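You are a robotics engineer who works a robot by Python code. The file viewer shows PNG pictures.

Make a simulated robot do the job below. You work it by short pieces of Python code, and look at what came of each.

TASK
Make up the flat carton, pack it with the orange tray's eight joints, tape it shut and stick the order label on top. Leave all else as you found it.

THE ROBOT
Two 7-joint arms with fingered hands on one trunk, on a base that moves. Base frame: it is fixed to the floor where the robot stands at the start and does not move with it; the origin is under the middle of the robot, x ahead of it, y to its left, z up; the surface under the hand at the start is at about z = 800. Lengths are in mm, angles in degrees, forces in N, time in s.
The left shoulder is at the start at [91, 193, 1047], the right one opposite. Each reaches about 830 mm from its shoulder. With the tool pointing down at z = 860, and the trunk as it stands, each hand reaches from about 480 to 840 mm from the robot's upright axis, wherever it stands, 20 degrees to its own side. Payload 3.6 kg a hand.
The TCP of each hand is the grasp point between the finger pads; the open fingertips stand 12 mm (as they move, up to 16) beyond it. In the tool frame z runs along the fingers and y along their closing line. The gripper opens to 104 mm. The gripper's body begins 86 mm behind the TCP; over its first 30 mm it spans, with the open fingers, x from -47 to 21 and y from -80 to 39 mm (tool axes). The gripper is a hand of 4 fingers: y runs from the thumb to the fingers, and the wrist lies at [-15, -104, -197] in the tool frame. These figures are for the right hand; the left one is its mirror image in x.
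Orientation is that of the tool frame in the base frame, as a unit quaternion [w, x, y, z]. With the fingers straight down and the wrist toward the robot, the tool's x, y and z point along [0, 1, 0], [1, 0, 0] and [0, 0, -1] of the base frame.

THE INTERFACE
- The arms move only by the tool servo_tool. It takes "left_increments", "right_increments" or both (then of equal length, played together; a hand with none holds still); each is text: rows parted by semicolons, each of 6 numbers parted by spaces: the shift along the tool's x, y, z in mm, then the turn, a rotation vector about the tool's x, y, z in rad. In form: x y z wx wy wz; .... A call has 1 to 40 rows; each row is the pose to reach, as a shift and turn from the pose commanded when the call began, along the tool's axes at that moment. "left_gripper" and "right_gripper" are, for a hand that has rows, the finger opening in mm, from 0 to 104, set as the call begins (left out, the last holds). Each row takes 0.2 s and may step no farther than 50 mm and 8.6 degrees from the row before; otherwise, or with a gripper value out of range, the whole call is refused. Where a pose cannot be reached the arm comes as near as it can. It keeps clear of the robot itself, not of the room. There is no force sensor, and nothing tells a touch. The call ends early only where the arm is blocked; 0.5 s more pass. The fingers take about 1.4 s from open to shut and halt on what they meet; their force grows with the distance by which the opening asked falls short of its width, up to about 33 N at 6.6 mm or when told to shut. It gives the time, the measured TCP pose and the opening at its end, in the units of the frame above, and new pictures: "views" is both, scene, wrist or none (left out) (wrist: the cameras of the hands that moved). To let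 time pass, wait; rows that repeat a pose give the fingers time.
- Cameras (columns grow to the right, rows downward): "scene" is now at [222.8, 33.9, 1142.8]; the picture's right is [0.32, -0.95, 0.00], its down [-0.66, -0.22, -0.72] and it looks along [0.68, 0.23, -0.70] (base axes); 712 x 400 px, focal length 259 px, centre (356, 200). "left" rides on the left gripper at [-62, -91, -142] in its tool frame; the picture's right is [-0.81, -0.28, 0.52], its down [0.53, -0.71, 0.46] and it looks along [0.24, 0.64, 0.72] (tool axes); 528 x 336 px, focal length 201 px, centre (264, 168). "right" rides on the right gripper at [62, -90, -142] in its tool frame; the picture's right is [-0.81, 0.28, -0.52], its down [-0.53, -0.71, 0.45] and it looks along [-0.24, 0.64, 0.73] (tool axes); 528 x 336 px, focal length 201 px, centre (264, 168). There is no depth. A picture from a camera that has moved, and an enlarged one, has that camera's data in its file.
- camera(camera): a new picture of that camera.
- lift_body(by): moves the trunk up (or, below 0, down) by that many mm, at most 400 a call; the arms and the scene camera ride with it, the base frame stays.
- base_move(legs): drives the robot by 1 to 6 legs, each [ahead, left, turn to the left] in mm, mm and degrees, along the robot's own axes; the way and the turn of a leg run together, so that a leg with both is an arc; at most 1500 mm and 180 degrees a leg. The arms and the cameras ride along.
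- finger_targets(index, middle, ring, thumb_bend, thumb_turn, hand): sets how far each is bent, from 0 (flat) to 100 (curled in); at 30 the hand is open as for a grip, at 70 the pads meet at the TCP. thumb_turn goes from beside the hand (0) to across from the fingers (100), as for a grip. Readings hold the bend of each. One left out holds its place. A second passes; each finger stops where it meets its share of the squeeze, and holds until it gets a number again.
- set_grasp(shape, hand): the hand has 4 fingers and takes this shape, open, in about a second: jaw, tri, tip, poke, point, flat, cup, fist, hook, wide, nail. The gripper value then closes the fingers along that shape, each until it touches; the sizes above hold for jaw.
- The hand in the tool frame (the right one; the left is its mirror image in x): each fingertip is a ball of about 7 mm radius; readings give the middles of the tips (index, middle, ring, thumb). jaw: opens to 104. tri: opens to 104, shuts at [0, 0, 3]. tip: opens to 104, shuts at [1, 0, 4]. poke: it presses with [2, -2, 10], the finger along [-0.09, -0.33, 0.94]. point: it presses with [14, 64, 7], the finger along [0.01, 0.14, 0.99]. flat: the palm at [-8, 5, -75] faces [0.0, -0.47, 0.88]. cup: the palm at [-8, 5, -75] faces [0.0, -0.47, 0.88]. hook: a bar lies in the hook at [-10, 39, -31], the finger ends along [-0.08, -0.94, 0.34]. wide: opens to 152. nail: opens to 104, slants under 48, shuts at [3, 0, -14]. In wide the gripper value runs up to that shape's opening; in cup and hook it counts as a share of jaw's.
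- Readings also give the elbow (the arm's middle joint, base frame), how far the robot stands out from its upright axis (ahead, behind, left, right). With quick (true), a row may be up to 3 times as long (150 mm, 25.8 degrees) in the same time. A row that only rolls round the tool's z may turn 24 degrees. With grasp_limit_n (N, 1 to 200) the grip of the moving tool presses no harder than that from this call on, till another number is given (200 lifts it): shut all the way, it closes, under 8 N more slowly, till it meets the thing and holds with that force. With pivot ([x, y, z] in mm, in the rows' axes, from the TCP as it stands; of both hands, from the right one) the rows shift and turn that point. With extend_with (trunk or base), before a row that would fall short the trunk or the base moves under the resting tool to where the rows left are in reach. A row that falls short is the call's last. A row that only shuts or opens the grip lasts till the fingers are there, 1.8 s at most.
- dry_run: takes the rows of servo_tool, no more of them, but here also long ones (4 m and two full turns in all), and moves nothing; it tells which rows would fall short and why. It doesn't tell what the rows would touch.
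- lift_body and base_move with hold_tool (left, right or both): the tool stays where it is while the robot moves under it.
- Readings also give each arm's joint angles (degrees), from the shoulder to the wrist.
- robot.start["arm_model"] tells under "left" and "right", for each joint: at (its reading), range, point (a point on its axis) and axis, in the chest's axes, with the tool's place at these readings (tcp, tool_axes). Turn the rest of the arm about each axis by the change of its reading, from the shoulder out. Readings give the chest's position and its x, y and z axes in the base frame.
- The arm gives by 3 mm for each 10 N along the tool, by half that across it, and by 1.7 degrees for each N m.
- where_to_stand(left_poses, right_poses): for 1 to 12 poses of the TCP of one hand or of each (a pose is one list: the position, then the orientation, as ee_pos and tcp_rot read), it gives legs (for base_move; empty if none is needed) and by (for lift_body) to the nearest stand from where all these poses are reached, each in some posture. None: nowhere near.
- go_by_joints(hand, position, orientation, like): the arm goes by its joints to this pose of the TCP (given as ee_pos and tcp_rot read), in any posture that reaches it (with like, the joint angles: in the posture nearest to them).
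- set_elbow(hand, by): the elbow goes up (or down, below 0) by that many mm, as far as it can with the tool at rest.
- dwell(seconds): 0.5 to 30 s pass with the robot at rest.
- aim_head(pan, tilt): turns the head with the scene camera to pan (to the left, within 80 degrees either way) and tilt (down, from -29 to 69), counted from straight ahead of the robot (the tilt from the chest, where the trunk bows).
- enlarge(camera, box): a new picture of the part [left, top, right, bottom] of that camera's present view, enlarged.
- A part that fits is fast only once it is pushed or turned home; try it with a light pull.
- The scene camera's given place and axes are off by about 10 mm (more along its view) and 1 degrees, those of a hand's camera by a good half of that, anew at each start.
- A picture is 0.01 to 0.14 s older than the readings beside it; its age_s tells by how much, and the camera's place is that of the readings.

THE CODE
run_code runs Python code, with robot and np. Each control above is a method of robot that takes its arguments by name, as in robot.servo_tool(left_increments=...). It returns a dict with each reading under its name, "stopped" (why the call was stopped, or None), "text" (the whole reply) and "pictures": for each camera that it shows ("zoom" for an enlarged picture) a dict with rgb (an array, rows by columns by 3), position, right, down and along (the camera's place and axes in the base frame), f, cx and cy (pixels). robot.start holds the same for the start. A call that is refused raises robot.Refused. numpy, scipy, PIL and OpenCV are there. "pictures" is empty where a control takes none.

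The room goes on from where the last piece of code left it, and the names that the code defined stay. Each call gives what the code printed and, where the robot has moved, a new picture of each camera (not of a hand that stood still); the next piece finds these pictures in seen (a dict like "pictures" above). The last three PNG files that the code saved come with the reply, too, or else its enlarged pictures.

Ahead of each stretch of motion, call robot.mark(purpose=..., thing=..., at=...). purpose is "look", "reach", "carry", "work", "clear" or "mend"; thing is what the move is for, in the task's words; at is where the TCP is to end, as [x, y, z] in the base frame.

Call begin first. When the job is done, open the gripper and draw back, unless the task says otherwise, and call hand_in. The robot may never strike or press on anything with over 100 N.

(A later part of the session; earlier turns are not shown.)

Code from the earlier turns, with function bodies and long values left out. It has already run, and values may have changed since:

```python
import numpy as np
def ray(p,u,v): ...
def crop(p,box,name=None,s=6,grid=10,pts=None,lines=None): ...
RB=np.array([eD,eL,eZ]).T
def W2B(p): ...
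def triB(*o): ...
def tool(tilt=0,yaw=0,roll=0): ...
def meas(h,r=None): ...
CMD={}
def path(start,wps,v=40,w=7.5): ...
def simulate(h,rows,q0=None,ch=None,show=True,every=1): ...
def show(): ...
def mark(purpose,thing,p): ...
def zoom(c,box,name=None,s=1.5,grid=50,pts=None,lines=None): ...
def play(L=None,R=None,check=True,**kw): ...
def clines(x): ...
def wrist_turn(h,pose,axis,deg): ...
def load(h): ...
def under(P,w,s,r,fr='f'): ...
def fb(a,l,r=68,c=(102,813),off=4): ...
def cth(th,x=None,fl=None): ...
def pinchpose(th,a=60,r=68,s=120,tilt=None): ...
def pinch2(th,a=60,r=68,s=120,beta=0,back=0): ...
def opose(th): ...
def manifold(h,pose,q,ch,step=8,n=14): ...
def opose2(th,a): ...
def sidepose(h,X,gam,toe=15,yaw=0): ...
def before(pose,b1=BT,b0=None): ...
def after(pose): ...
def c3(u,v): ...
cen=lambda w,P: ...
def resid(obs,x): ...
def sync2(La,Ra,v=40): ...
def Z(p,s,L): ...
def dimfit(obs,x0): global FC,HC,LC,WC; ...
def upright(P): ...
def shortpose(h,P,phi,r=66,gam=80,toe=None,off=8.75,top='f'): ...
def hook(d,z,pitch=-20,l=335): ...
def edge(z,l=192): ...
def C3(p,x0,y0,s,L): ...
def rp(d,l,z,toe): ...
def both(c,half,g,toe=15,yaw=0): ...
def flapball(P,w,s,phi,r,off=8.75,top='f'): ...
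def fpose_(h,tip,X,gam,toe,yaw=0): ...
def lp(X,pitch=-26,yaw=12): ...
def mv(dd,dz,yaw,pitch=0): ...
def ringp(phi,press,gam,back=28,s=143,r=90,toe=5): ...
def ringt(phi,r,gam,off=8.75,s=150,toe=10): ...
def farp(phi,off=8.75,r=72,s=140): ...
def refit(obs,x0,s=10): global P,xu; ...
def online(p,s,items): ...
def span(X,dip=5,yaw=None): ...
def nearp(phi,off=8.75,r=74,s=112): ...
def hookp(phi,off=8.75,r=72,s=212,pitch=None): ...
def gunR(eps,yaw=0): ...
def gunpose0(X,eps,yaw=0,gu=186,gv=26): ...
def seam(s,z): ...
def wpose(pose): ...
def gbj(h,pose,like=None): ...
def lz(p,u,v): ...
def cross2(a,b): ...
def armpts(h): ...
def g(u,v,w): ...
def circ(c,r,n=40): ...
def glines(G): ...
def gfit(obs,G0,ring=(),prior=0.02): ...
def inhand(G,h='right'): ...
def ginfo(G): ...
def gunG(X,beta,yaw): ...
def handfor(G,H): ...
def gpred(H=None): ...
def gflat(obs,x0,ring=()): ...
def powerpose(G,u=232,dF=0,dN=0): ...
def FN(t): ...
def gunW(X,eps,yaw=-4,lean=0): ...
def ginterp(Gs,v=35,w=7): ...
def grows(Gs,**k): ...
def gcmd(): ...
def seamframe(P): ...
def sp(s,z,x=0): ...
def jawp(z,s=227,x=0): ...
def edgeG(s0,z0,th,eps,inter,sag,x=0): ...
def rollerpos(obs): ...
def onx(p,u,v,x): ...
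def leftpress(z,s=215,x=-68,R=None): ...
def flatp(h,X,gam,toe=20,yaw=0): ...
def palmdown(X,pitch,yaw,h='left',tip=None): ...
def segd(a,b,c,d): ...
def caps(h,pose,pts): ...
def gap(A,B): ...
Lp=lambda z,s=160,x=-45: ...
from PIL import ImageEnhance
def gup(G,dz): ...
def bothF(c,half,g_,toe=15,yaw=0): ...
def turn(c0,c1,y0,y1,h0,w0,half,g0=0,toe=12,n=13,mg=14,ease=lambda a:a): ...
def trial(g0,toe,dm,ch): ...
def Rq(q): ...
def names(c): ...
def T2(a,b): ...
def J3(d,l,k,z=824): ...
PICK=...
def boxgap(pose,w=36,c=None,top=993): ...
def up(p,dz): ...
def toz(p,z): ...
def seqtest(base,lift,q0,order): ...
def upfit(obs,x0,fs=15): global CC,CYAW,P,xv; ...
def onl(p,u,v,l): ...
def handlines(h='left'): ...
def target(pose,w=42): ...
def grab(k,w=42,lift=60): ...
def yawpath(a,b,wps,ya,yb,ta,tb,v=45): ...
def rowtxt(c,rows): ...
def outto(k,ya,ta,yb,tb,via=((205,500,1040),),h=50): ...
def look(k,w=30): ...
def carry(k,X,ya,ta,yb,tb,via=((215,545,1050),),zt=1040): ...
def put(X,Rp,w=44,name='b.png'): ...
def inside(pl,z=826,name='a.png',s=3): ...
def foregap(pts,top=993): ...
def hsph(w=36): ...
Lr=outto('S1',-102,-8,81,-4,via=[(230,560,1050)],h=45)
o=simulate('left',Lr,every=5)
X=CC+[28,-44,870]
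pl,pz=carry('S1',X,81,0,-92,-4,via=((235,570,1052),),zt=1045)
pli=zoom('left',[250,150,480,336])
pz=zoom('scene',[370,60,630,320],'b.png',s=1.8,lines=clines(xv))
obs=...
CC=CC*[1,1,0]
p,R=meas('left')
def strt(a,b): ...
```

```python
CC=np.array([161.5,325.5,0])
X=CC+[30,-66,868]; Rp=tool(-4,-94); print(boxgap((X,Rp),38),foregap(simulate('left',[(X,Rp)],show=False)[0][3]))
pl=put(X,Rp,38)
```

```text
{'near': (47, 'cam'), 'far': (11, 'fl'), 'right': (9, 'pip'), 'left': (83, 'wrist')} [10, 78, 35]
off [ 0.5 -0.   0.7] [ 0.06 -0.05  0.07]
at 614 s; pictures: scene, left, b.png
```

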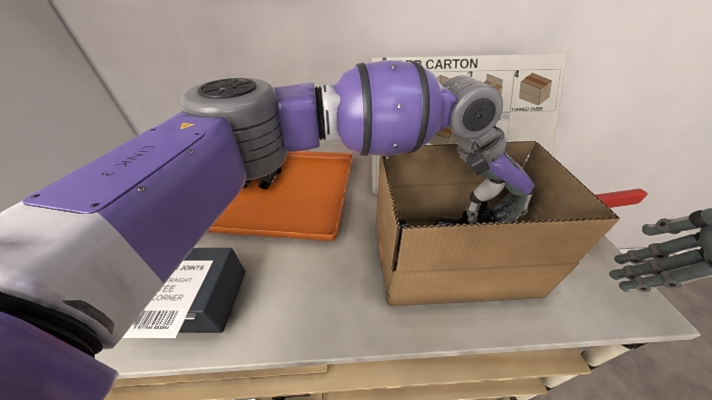

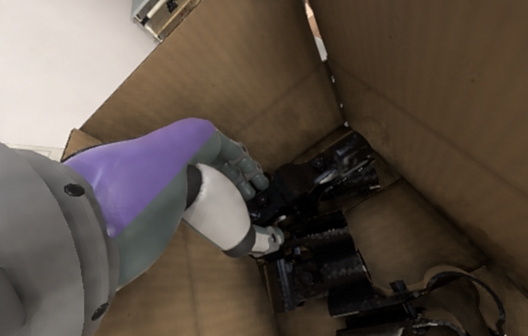

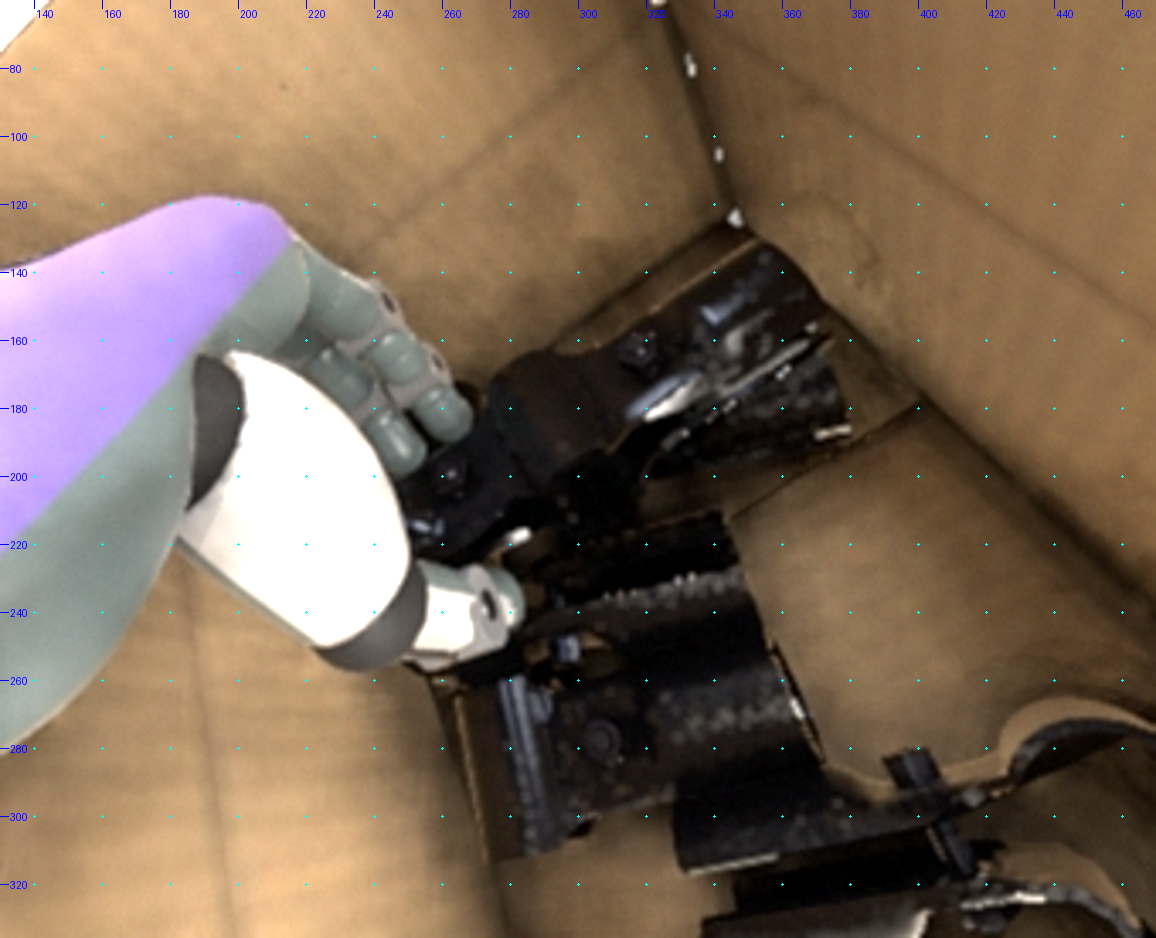

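```python
Lr=outto('S2',-94,-4,81,-6,via=[(230,550,1050)],h=45)
mark('reach','joint',PICK['S2'][0])
play(Lr,None); show()
pl,pz=look('S2',38); pzc=zoom('scene',[390,180,540,240],'c.png',s=1.8)
```

```text
left [429.49 766.39 870.1 ] off [ 0.71 -0.65  1.1 ] 0.3 deg w 38.7 q [ 129.   53. -106.   62.   70.  -95.  115.] elb [ 144.  819. 1110.]
right [ 81.71 168.33 976.5 ] off [-1.2   0.64 -1.37] 0.1 deg w 0.0 q [ 76.  53. -18. 101.  99. -97. 128.] elb [-267.   62.  973.]
base [-297.8   557.06  -25.08] lift 50.0 t 619.4
at 619 s; pictures: scene, left, a.png, b.png, c.png
```

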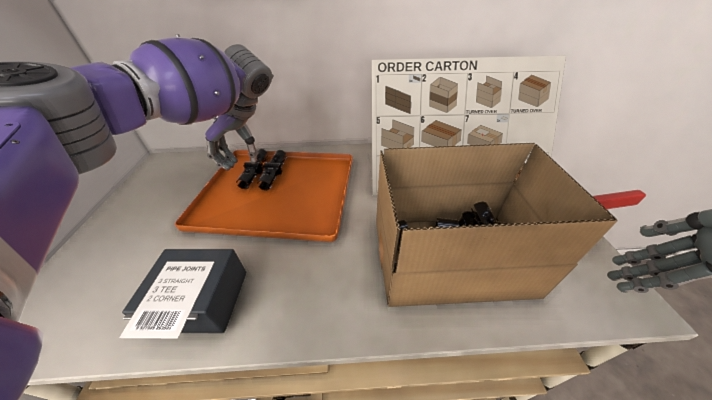

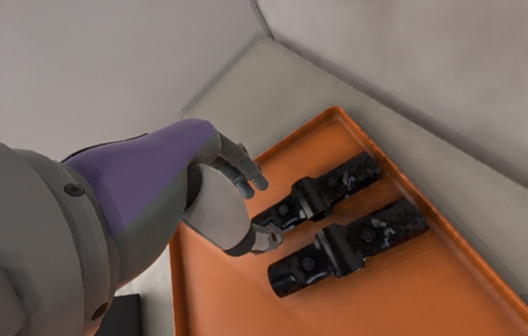

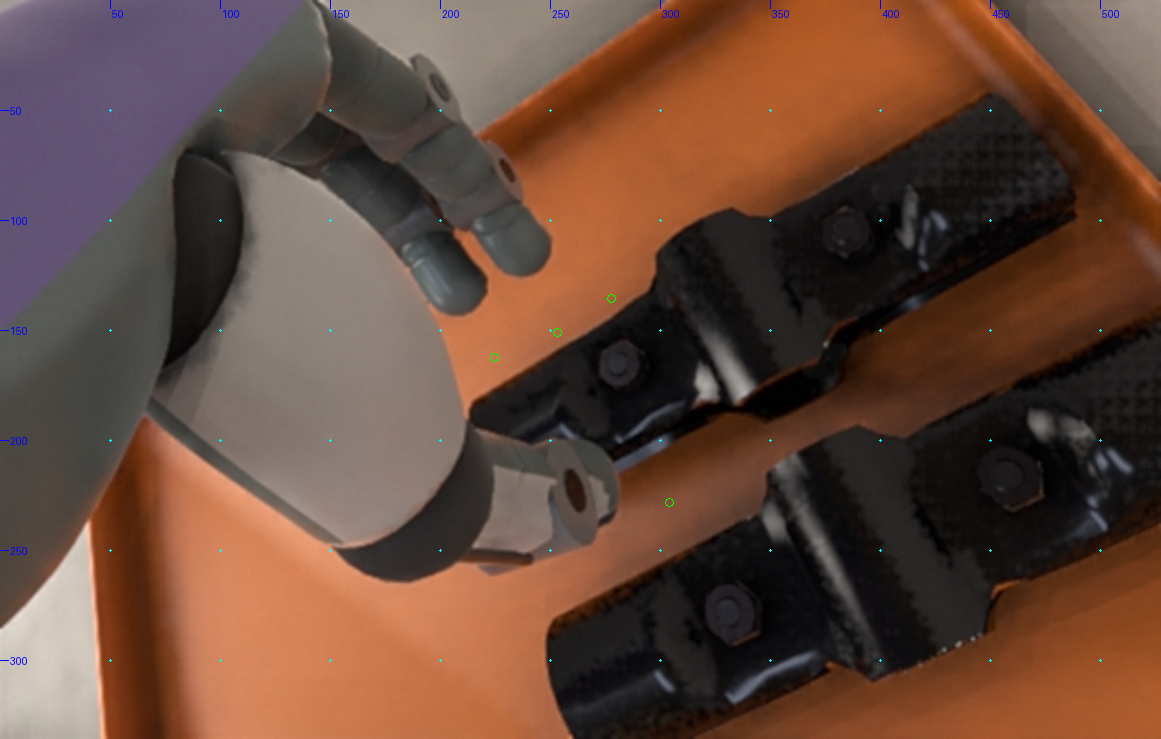

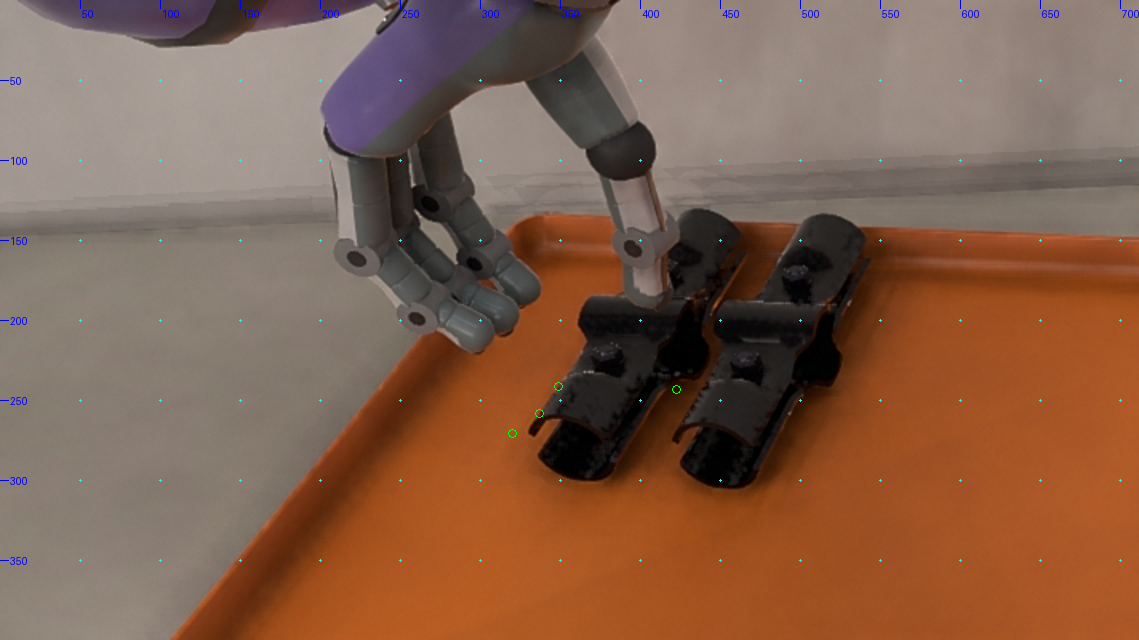

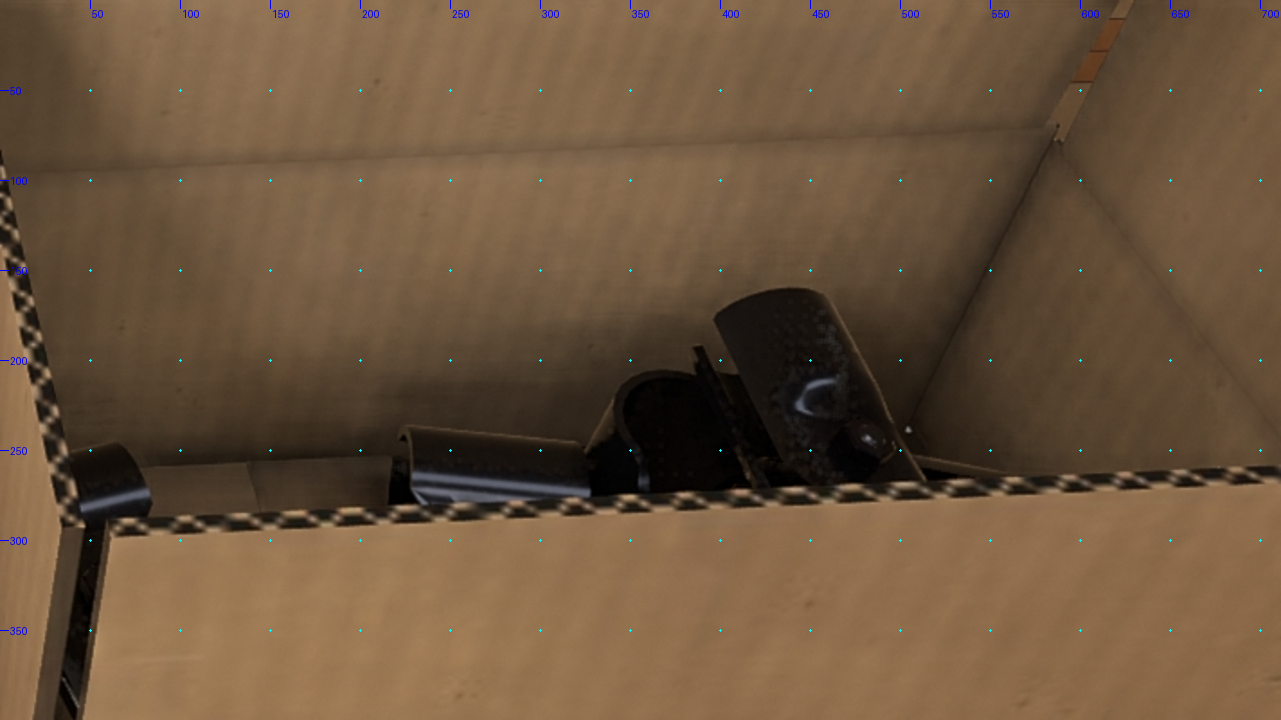

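```python
def ond(p,u,v,d_):
    o,d=ray(p,u,v); o=W2B(o); d=RB.T@d; return (o+d*(d_-o[0])/d[0]).round(0)
print('S1 far end top',ond(pzc,775/1.8,292/1.8,CC[0]+64),'ring top',ond(pzc,670/1.8,372/1.8,CC[0]+73),'T1 head',ond(pzc,490/1.8,434/1.8,CC[0]+72))
grab('S2',38)
X=CC+[28,64,868]
pl,pz=carry('S2',X,81,-6,-2,-8,via=((240,570,1052),),zt=1045)
p,R=meas('left'); pli=zoom('left',[200,90,470,336]); inside(pli,842,'c.png')
pz=zoom('scene',[370,90,530,200],'b.png',s=1.6)
```

```text
S1 far end top [226. 262. 883.] ring top [234. 273. 849.] T1 head [234. 312. 832.]
width 24.5 [[-3.6, 21.4, 4.0], [11.3, 20.6, 3.4], [26.9, 17.4, -0.2], [-1.6, -19.7, 2.0]] off [ 2.1 -0.7  0.8]
left [ 188.67  388.16 1044.3 ] off [-0.83 -1.34 -0.7 ] 0.4 deg w 22.9 q [ 148.   27.  -91.  102.   85. -100.   96.] elb [ 146.  691. 1217.]
right [ 81.91 168.08 976.2 ] off [-1.    0.39 -1.67] 0.0 deg w 0.0 q [ 77.  53. -18. 101.  99. -97. 128.] elb [-269.   66.  974.]
base [-297.86  556.93  -25.08] lift 50.0 t 625.0
[ 0.26 -0.   -0.03]
at 625 s; pictures: scene, left, a.png, c.png, b.png
```

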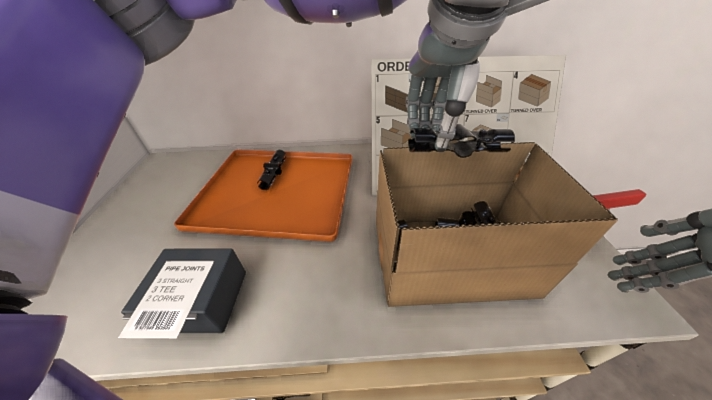

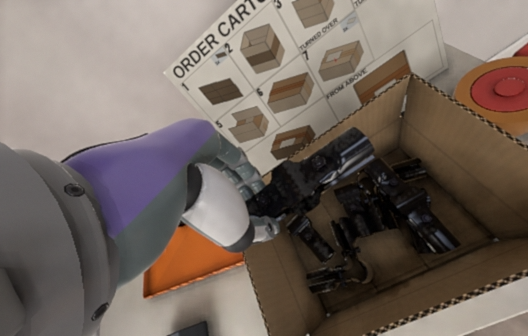

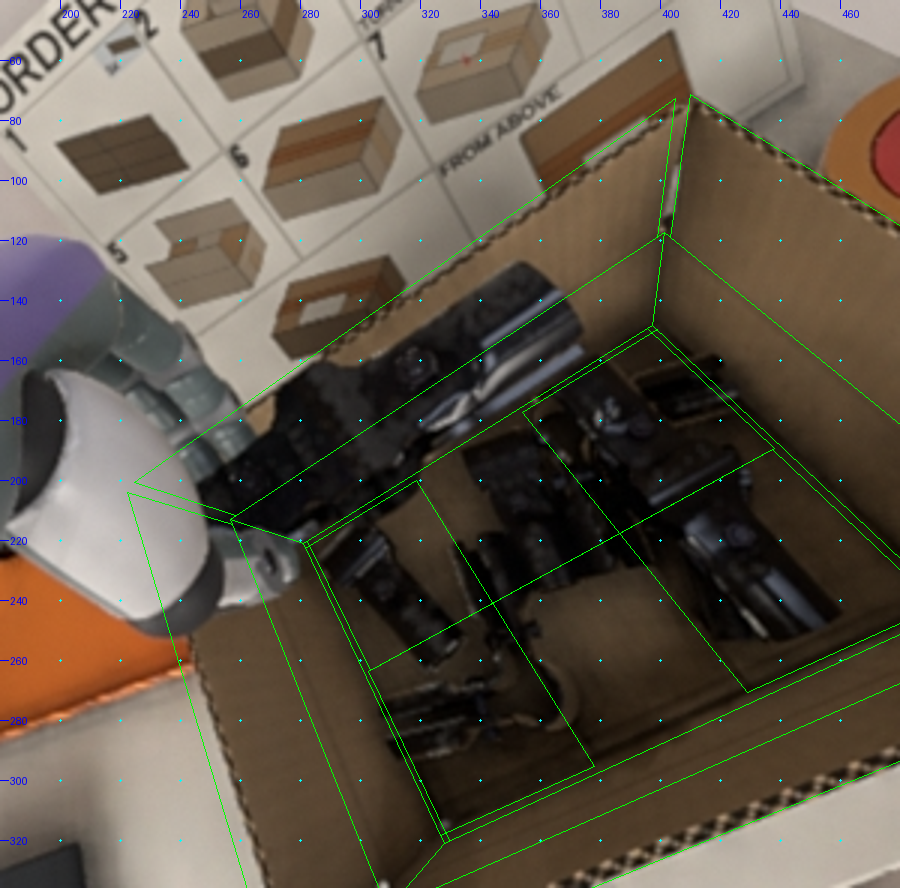

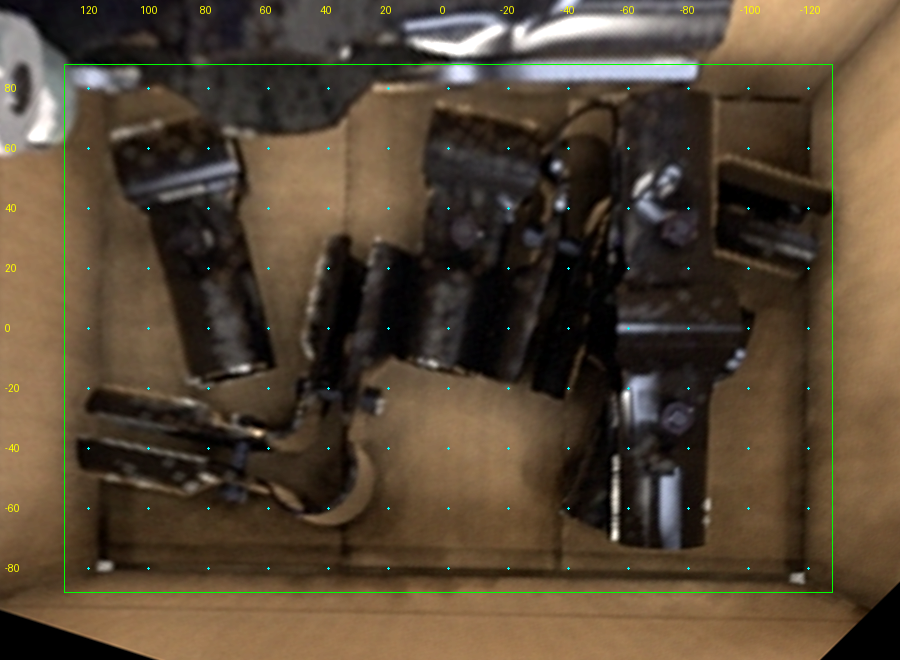

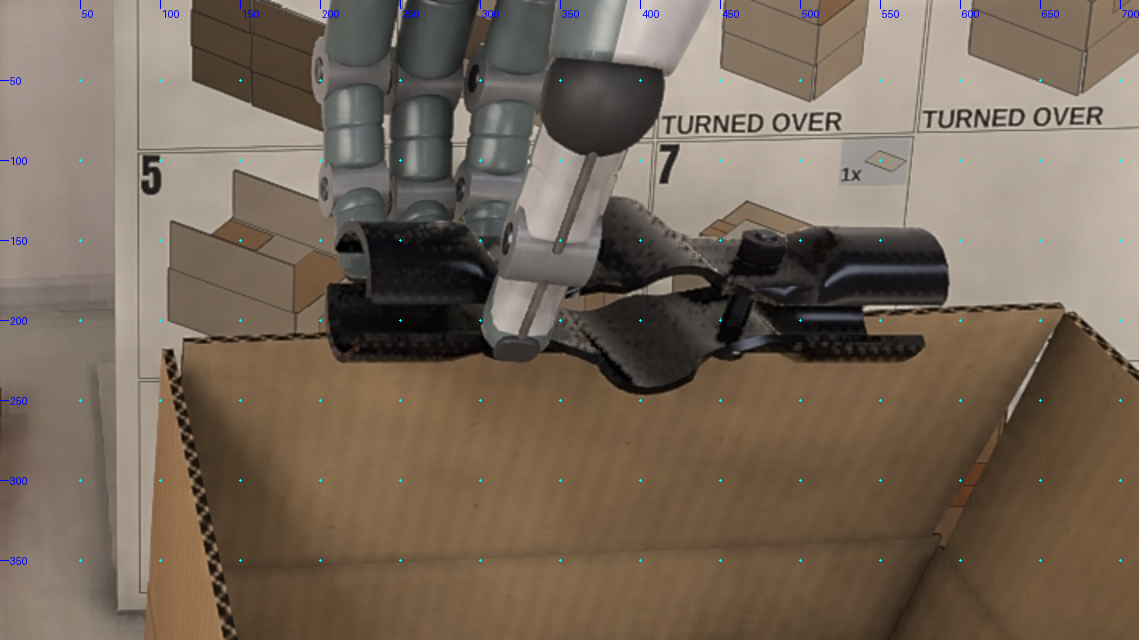

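```python
X=CC+[27,63,863]; Rp=tool(-8,-3); print(boxgap((X,Rp),38),foregap(simulate('left',[(X,Rp)],show=False)[0][3]))
pl=put(X,Rp,38)
```

```text
{'near': (28, 'cam'), 'far': (6, 'pip'), 'right': (115, 'cam'), 'left': (18, 'fl')} [37, 38, 87]
off [0.7 0.9 1. ] [-0.16 -0.06  0.  ]
at 628 s; pictures: scene, left, b.png
```

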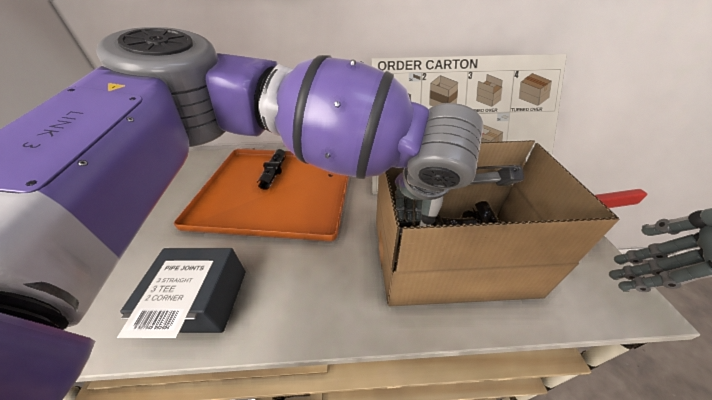

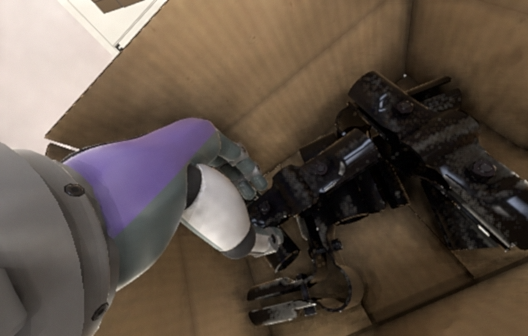

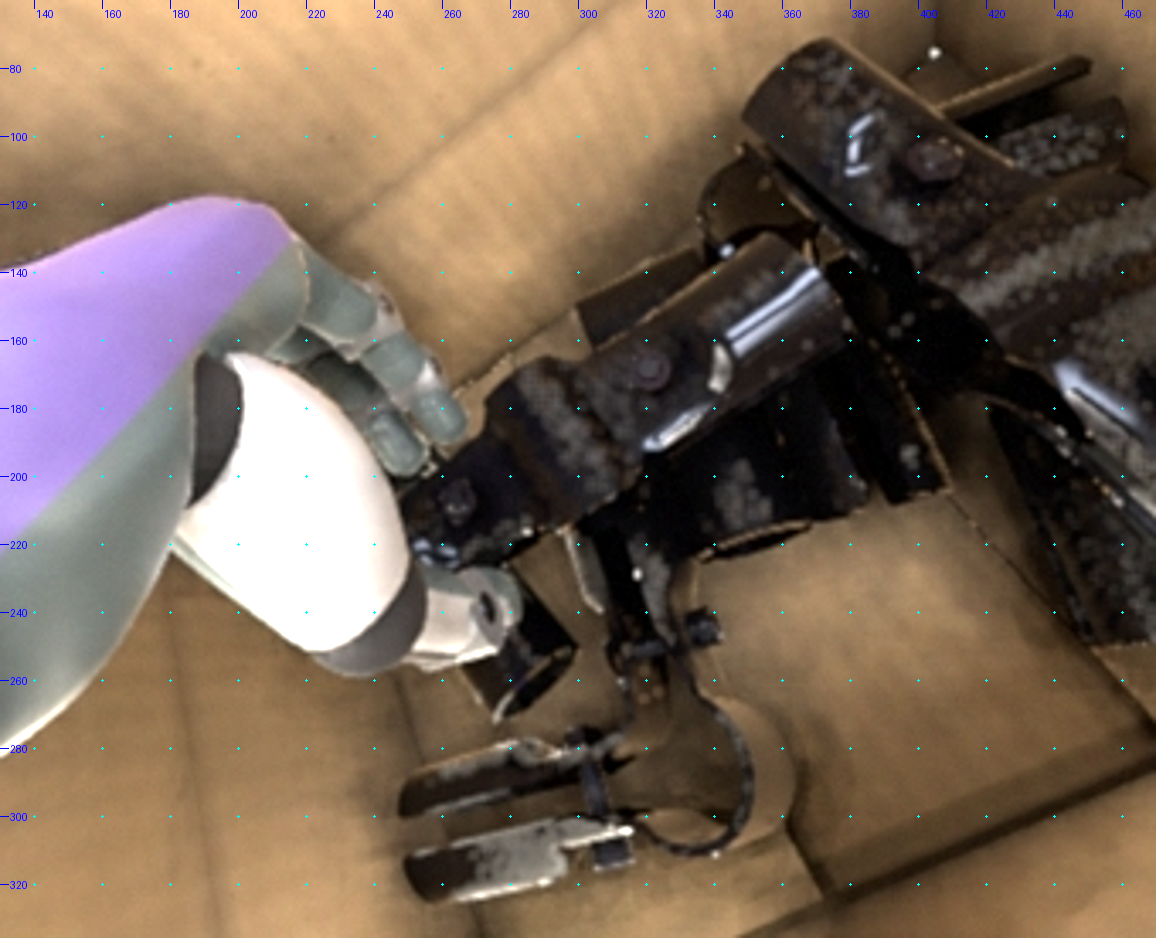

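```python
Lr=outto('S3',-3,-8,81,-6,via=[(240,545,1048)],h=45)
mark('reach','joint',PICK['S3'][0])
play(Lr,None); show()
pl,pz=look('S3',38)
```

```text
left [420.2  715.43 870.2 ] off [0.22 2.19 1.2 ] 0.2 deg w 39.5 q [ 132.   48. -109.   64.   74.  -97.  121.] elb [ 157.  794. 1115.]
right [ 81.68 168.11 976.7 ] off [-1.22  0.42 -1.17] 0.1 deg w 0.0 q [ 77.  53. -18. 101.  99. -97. 128.] elb [-266.   63.  970.]
base [-297.77  556.96  -25.08] lift 50.0 t 631.8
at 632 s; pictures: scene, left, a.png, b.png
```

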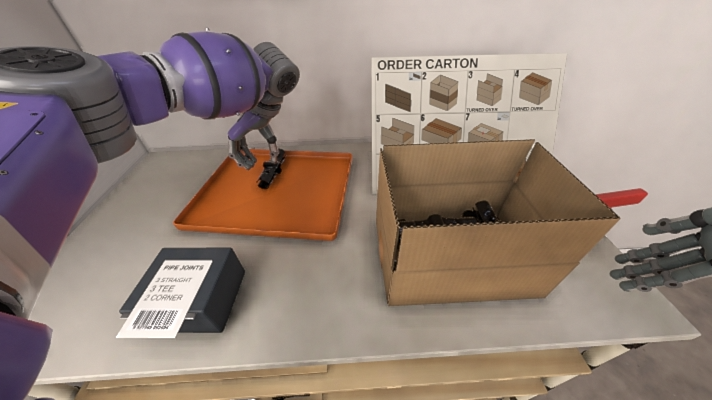

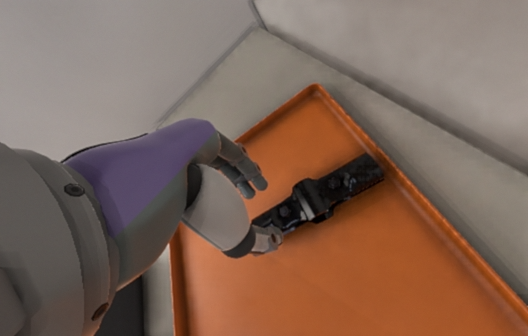

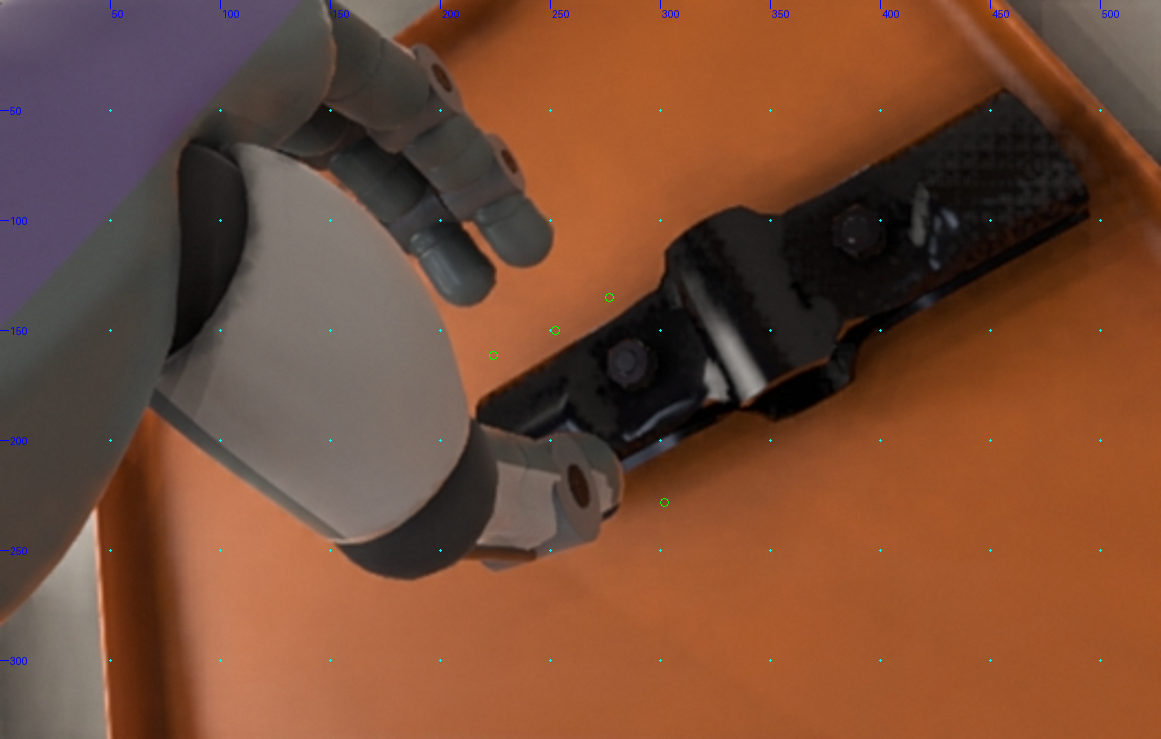

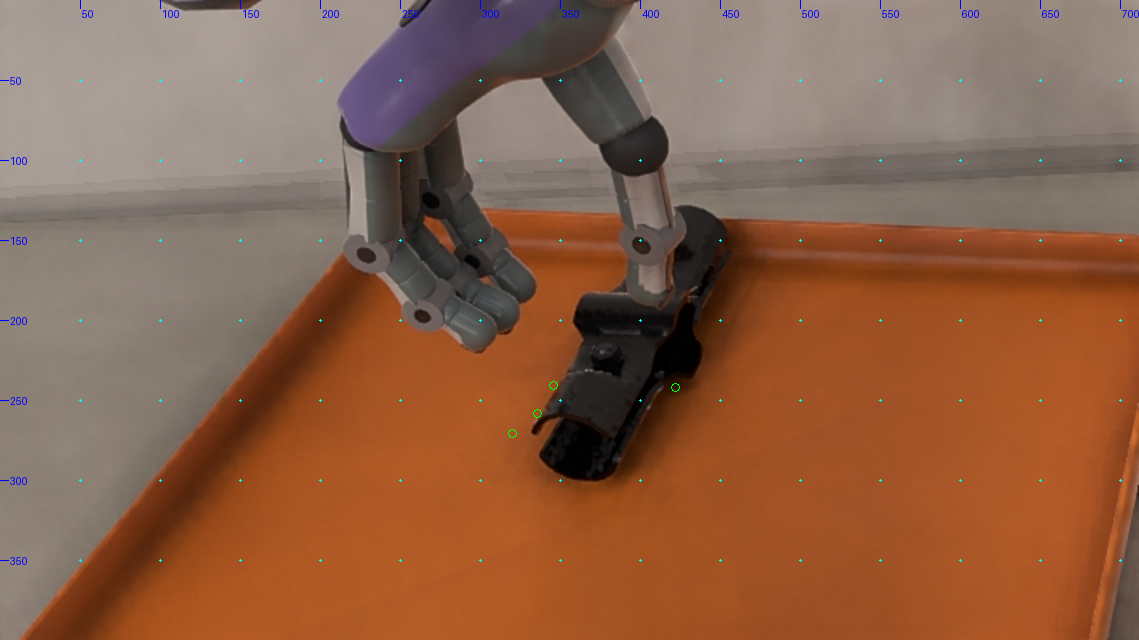

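```python
PICK['S3']=(J3(425.9,712.3,2,824),tool(-10,81))
grab('S3',42)
X=CC+[-27,74,866]
pl,pz=carry('S3',X,81,-10,-2,-14,via=((215,575,1052),),zt=1045)
p,R=meas('left'); pli=zoom('left',[200,90,470,336]); inside(pli,850,'c.png')
pz=zoom('scene',[370,100,530,220],'b.png',s=1.6)
```

```text
width 22.7 [[-1.6, 19.3, 4.5], [11.3, 18.0, 3.2], [28.3, 15.5, 0.1], [-2.7, -20.2, 2.6]] off [0.3 1.4 0.1]
left [ 135.13  399.6  1044.9 ] off [ 0.96 -0.86 -0.51] 0.3 deg w 21.2 q [ 149.   28.  -89.  108.   94. -101.  102.] elb [ 142.  694. 1225.]
right [ 81.78 168.14 976.4 ] off [-1.13  0.45 -1.47] 0.1 deg w 0.0 q [ 77.  53. -18. 101.  99. -97. 128.] elb [-268.   61.  972.]
base [-297.86  556.93  -25.08] lift 50.0 t 637.3
[0.17 0.08 0.05]
at 637 s; pictures: scene, left, a.png, c.png, b.png
```

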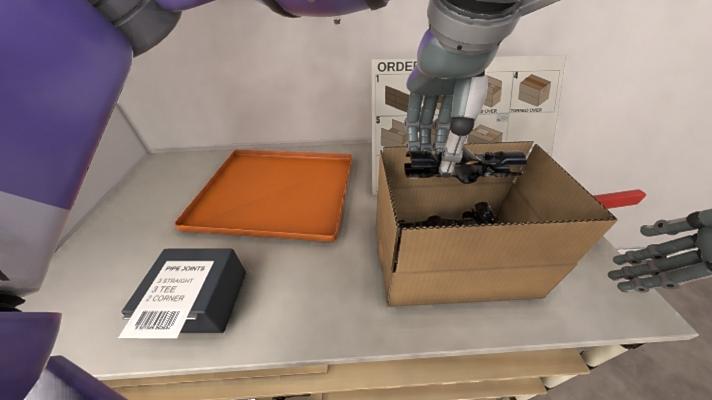

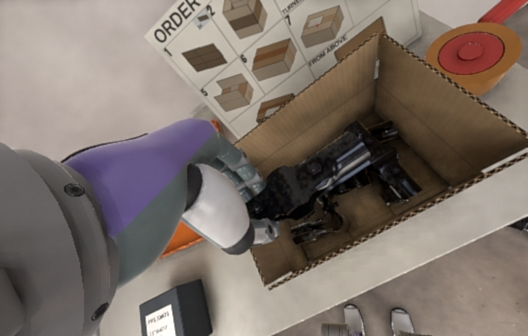

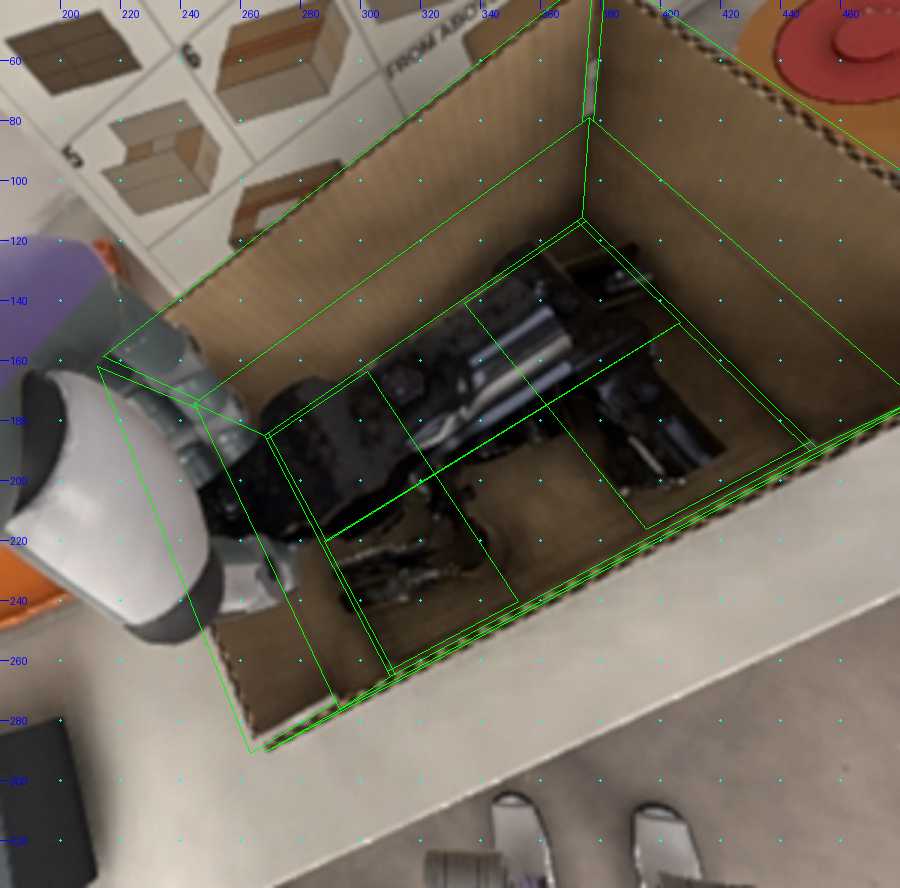

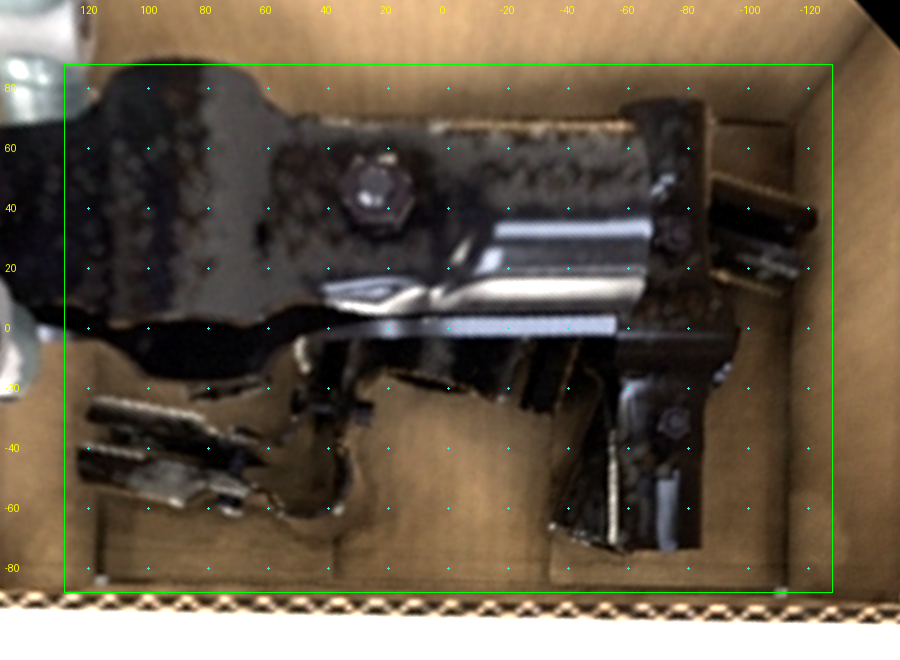

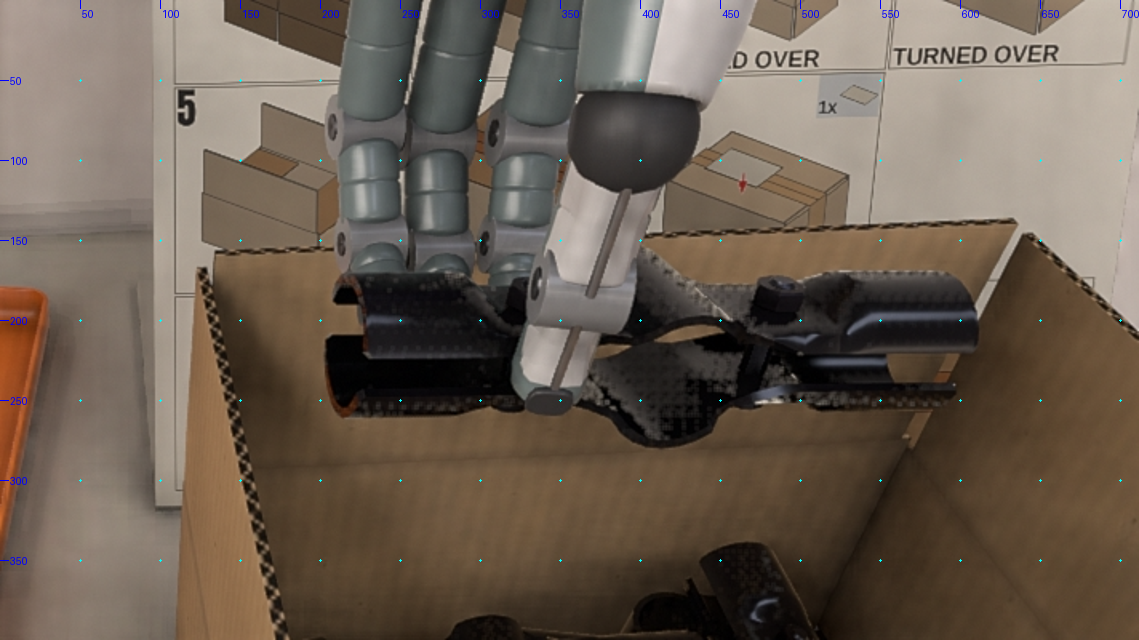

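```python
e=ond(pz,330/1.6,400/1.6,p[0]); print('left end',e-CC); 
X=CC+[-26,min(75,74+(120-(e-CC)[1])),865]; Rp=tool(-14,-1); print(X-CC,boxgap((X,Rp),38),foregap(simulate('left',[(X,Rp)],show=False)[0][3]))
pl=put(X,Rp,38)
```

```text
left end [ -26.5  115.5 1026. ]
[-26.  75. 865.] {'near': (9, 'thc'), 'far': (54, 'back'), 'right': (126, 'cam'), 'left': (7, 'back')} [47, 42, 97]
off [ 0.3 -1.8  0.1] [-0.    0.07  0.12]
at 641 s; pictures: scene, left, b.png
```

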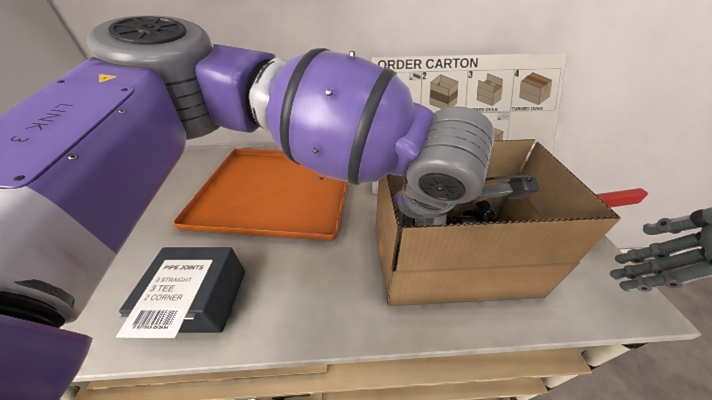

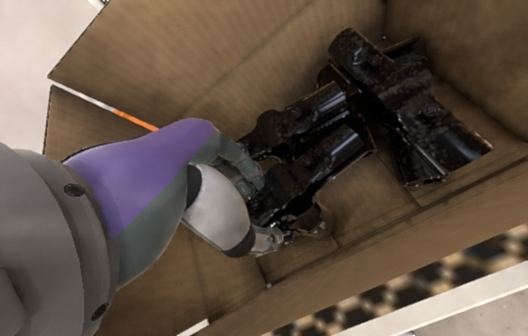

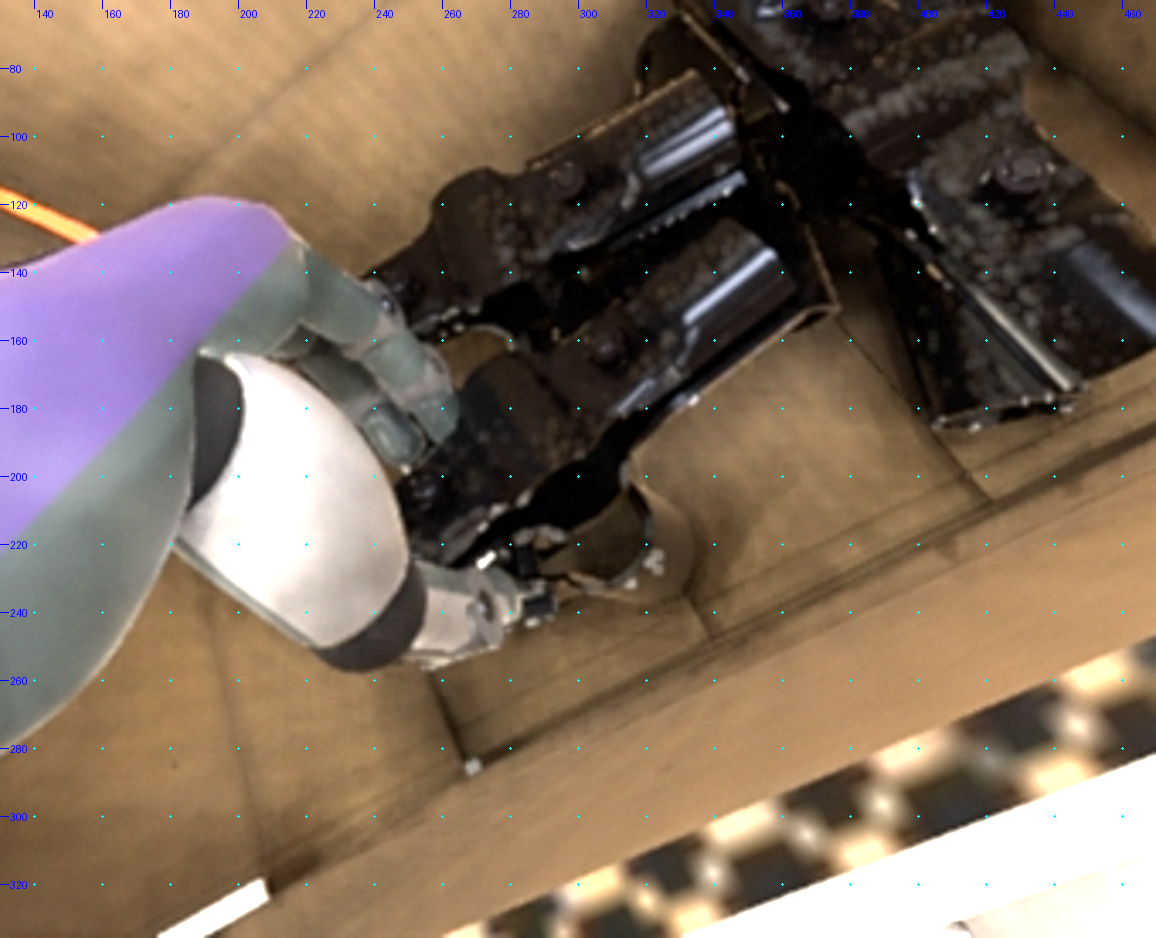

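```python
p,R=CMD['left']
Lr=path(CMD['left'],[(p+[0,0,15],R,15),(np.r_[p[:2],1030],R,48)])
mark('clear','joint',Lr[-1][0])
play(Lr,None); show()
pli=zoom('left',[230,100,470,290]); inside(pli,860,'c.png'); im=crop(pli,(0,0,528,336),None,2.4,50); ImageEnhance.Brightness(im).enhance(1.8).save('a.png')
pzc=zoom('scene',[390,180,540,240],'b.png',s=1.8)
```

```text
left [ 136.23  399.78 1028.3 ] off [ 0.97 -0.38 -0.9 ] 0.3 deg w 38.9 q [ 148.   28.  -90.  110.   93. -100.  104.] elb [ 144.  699. 1219.]
right [ 81.87 168.18 976.2 ] off [-1.04  0.49 -1.67] 0.2 deg w 0.0 q [ 77.  53. -18. 101.  99. -97. 128.] elb [-267.   66.  973.]
base [-297.8   557.06  -25.09] lift 50.0 t 642.3
at 642 s; pictures: scene, left, c.png, a.png, b.png
```

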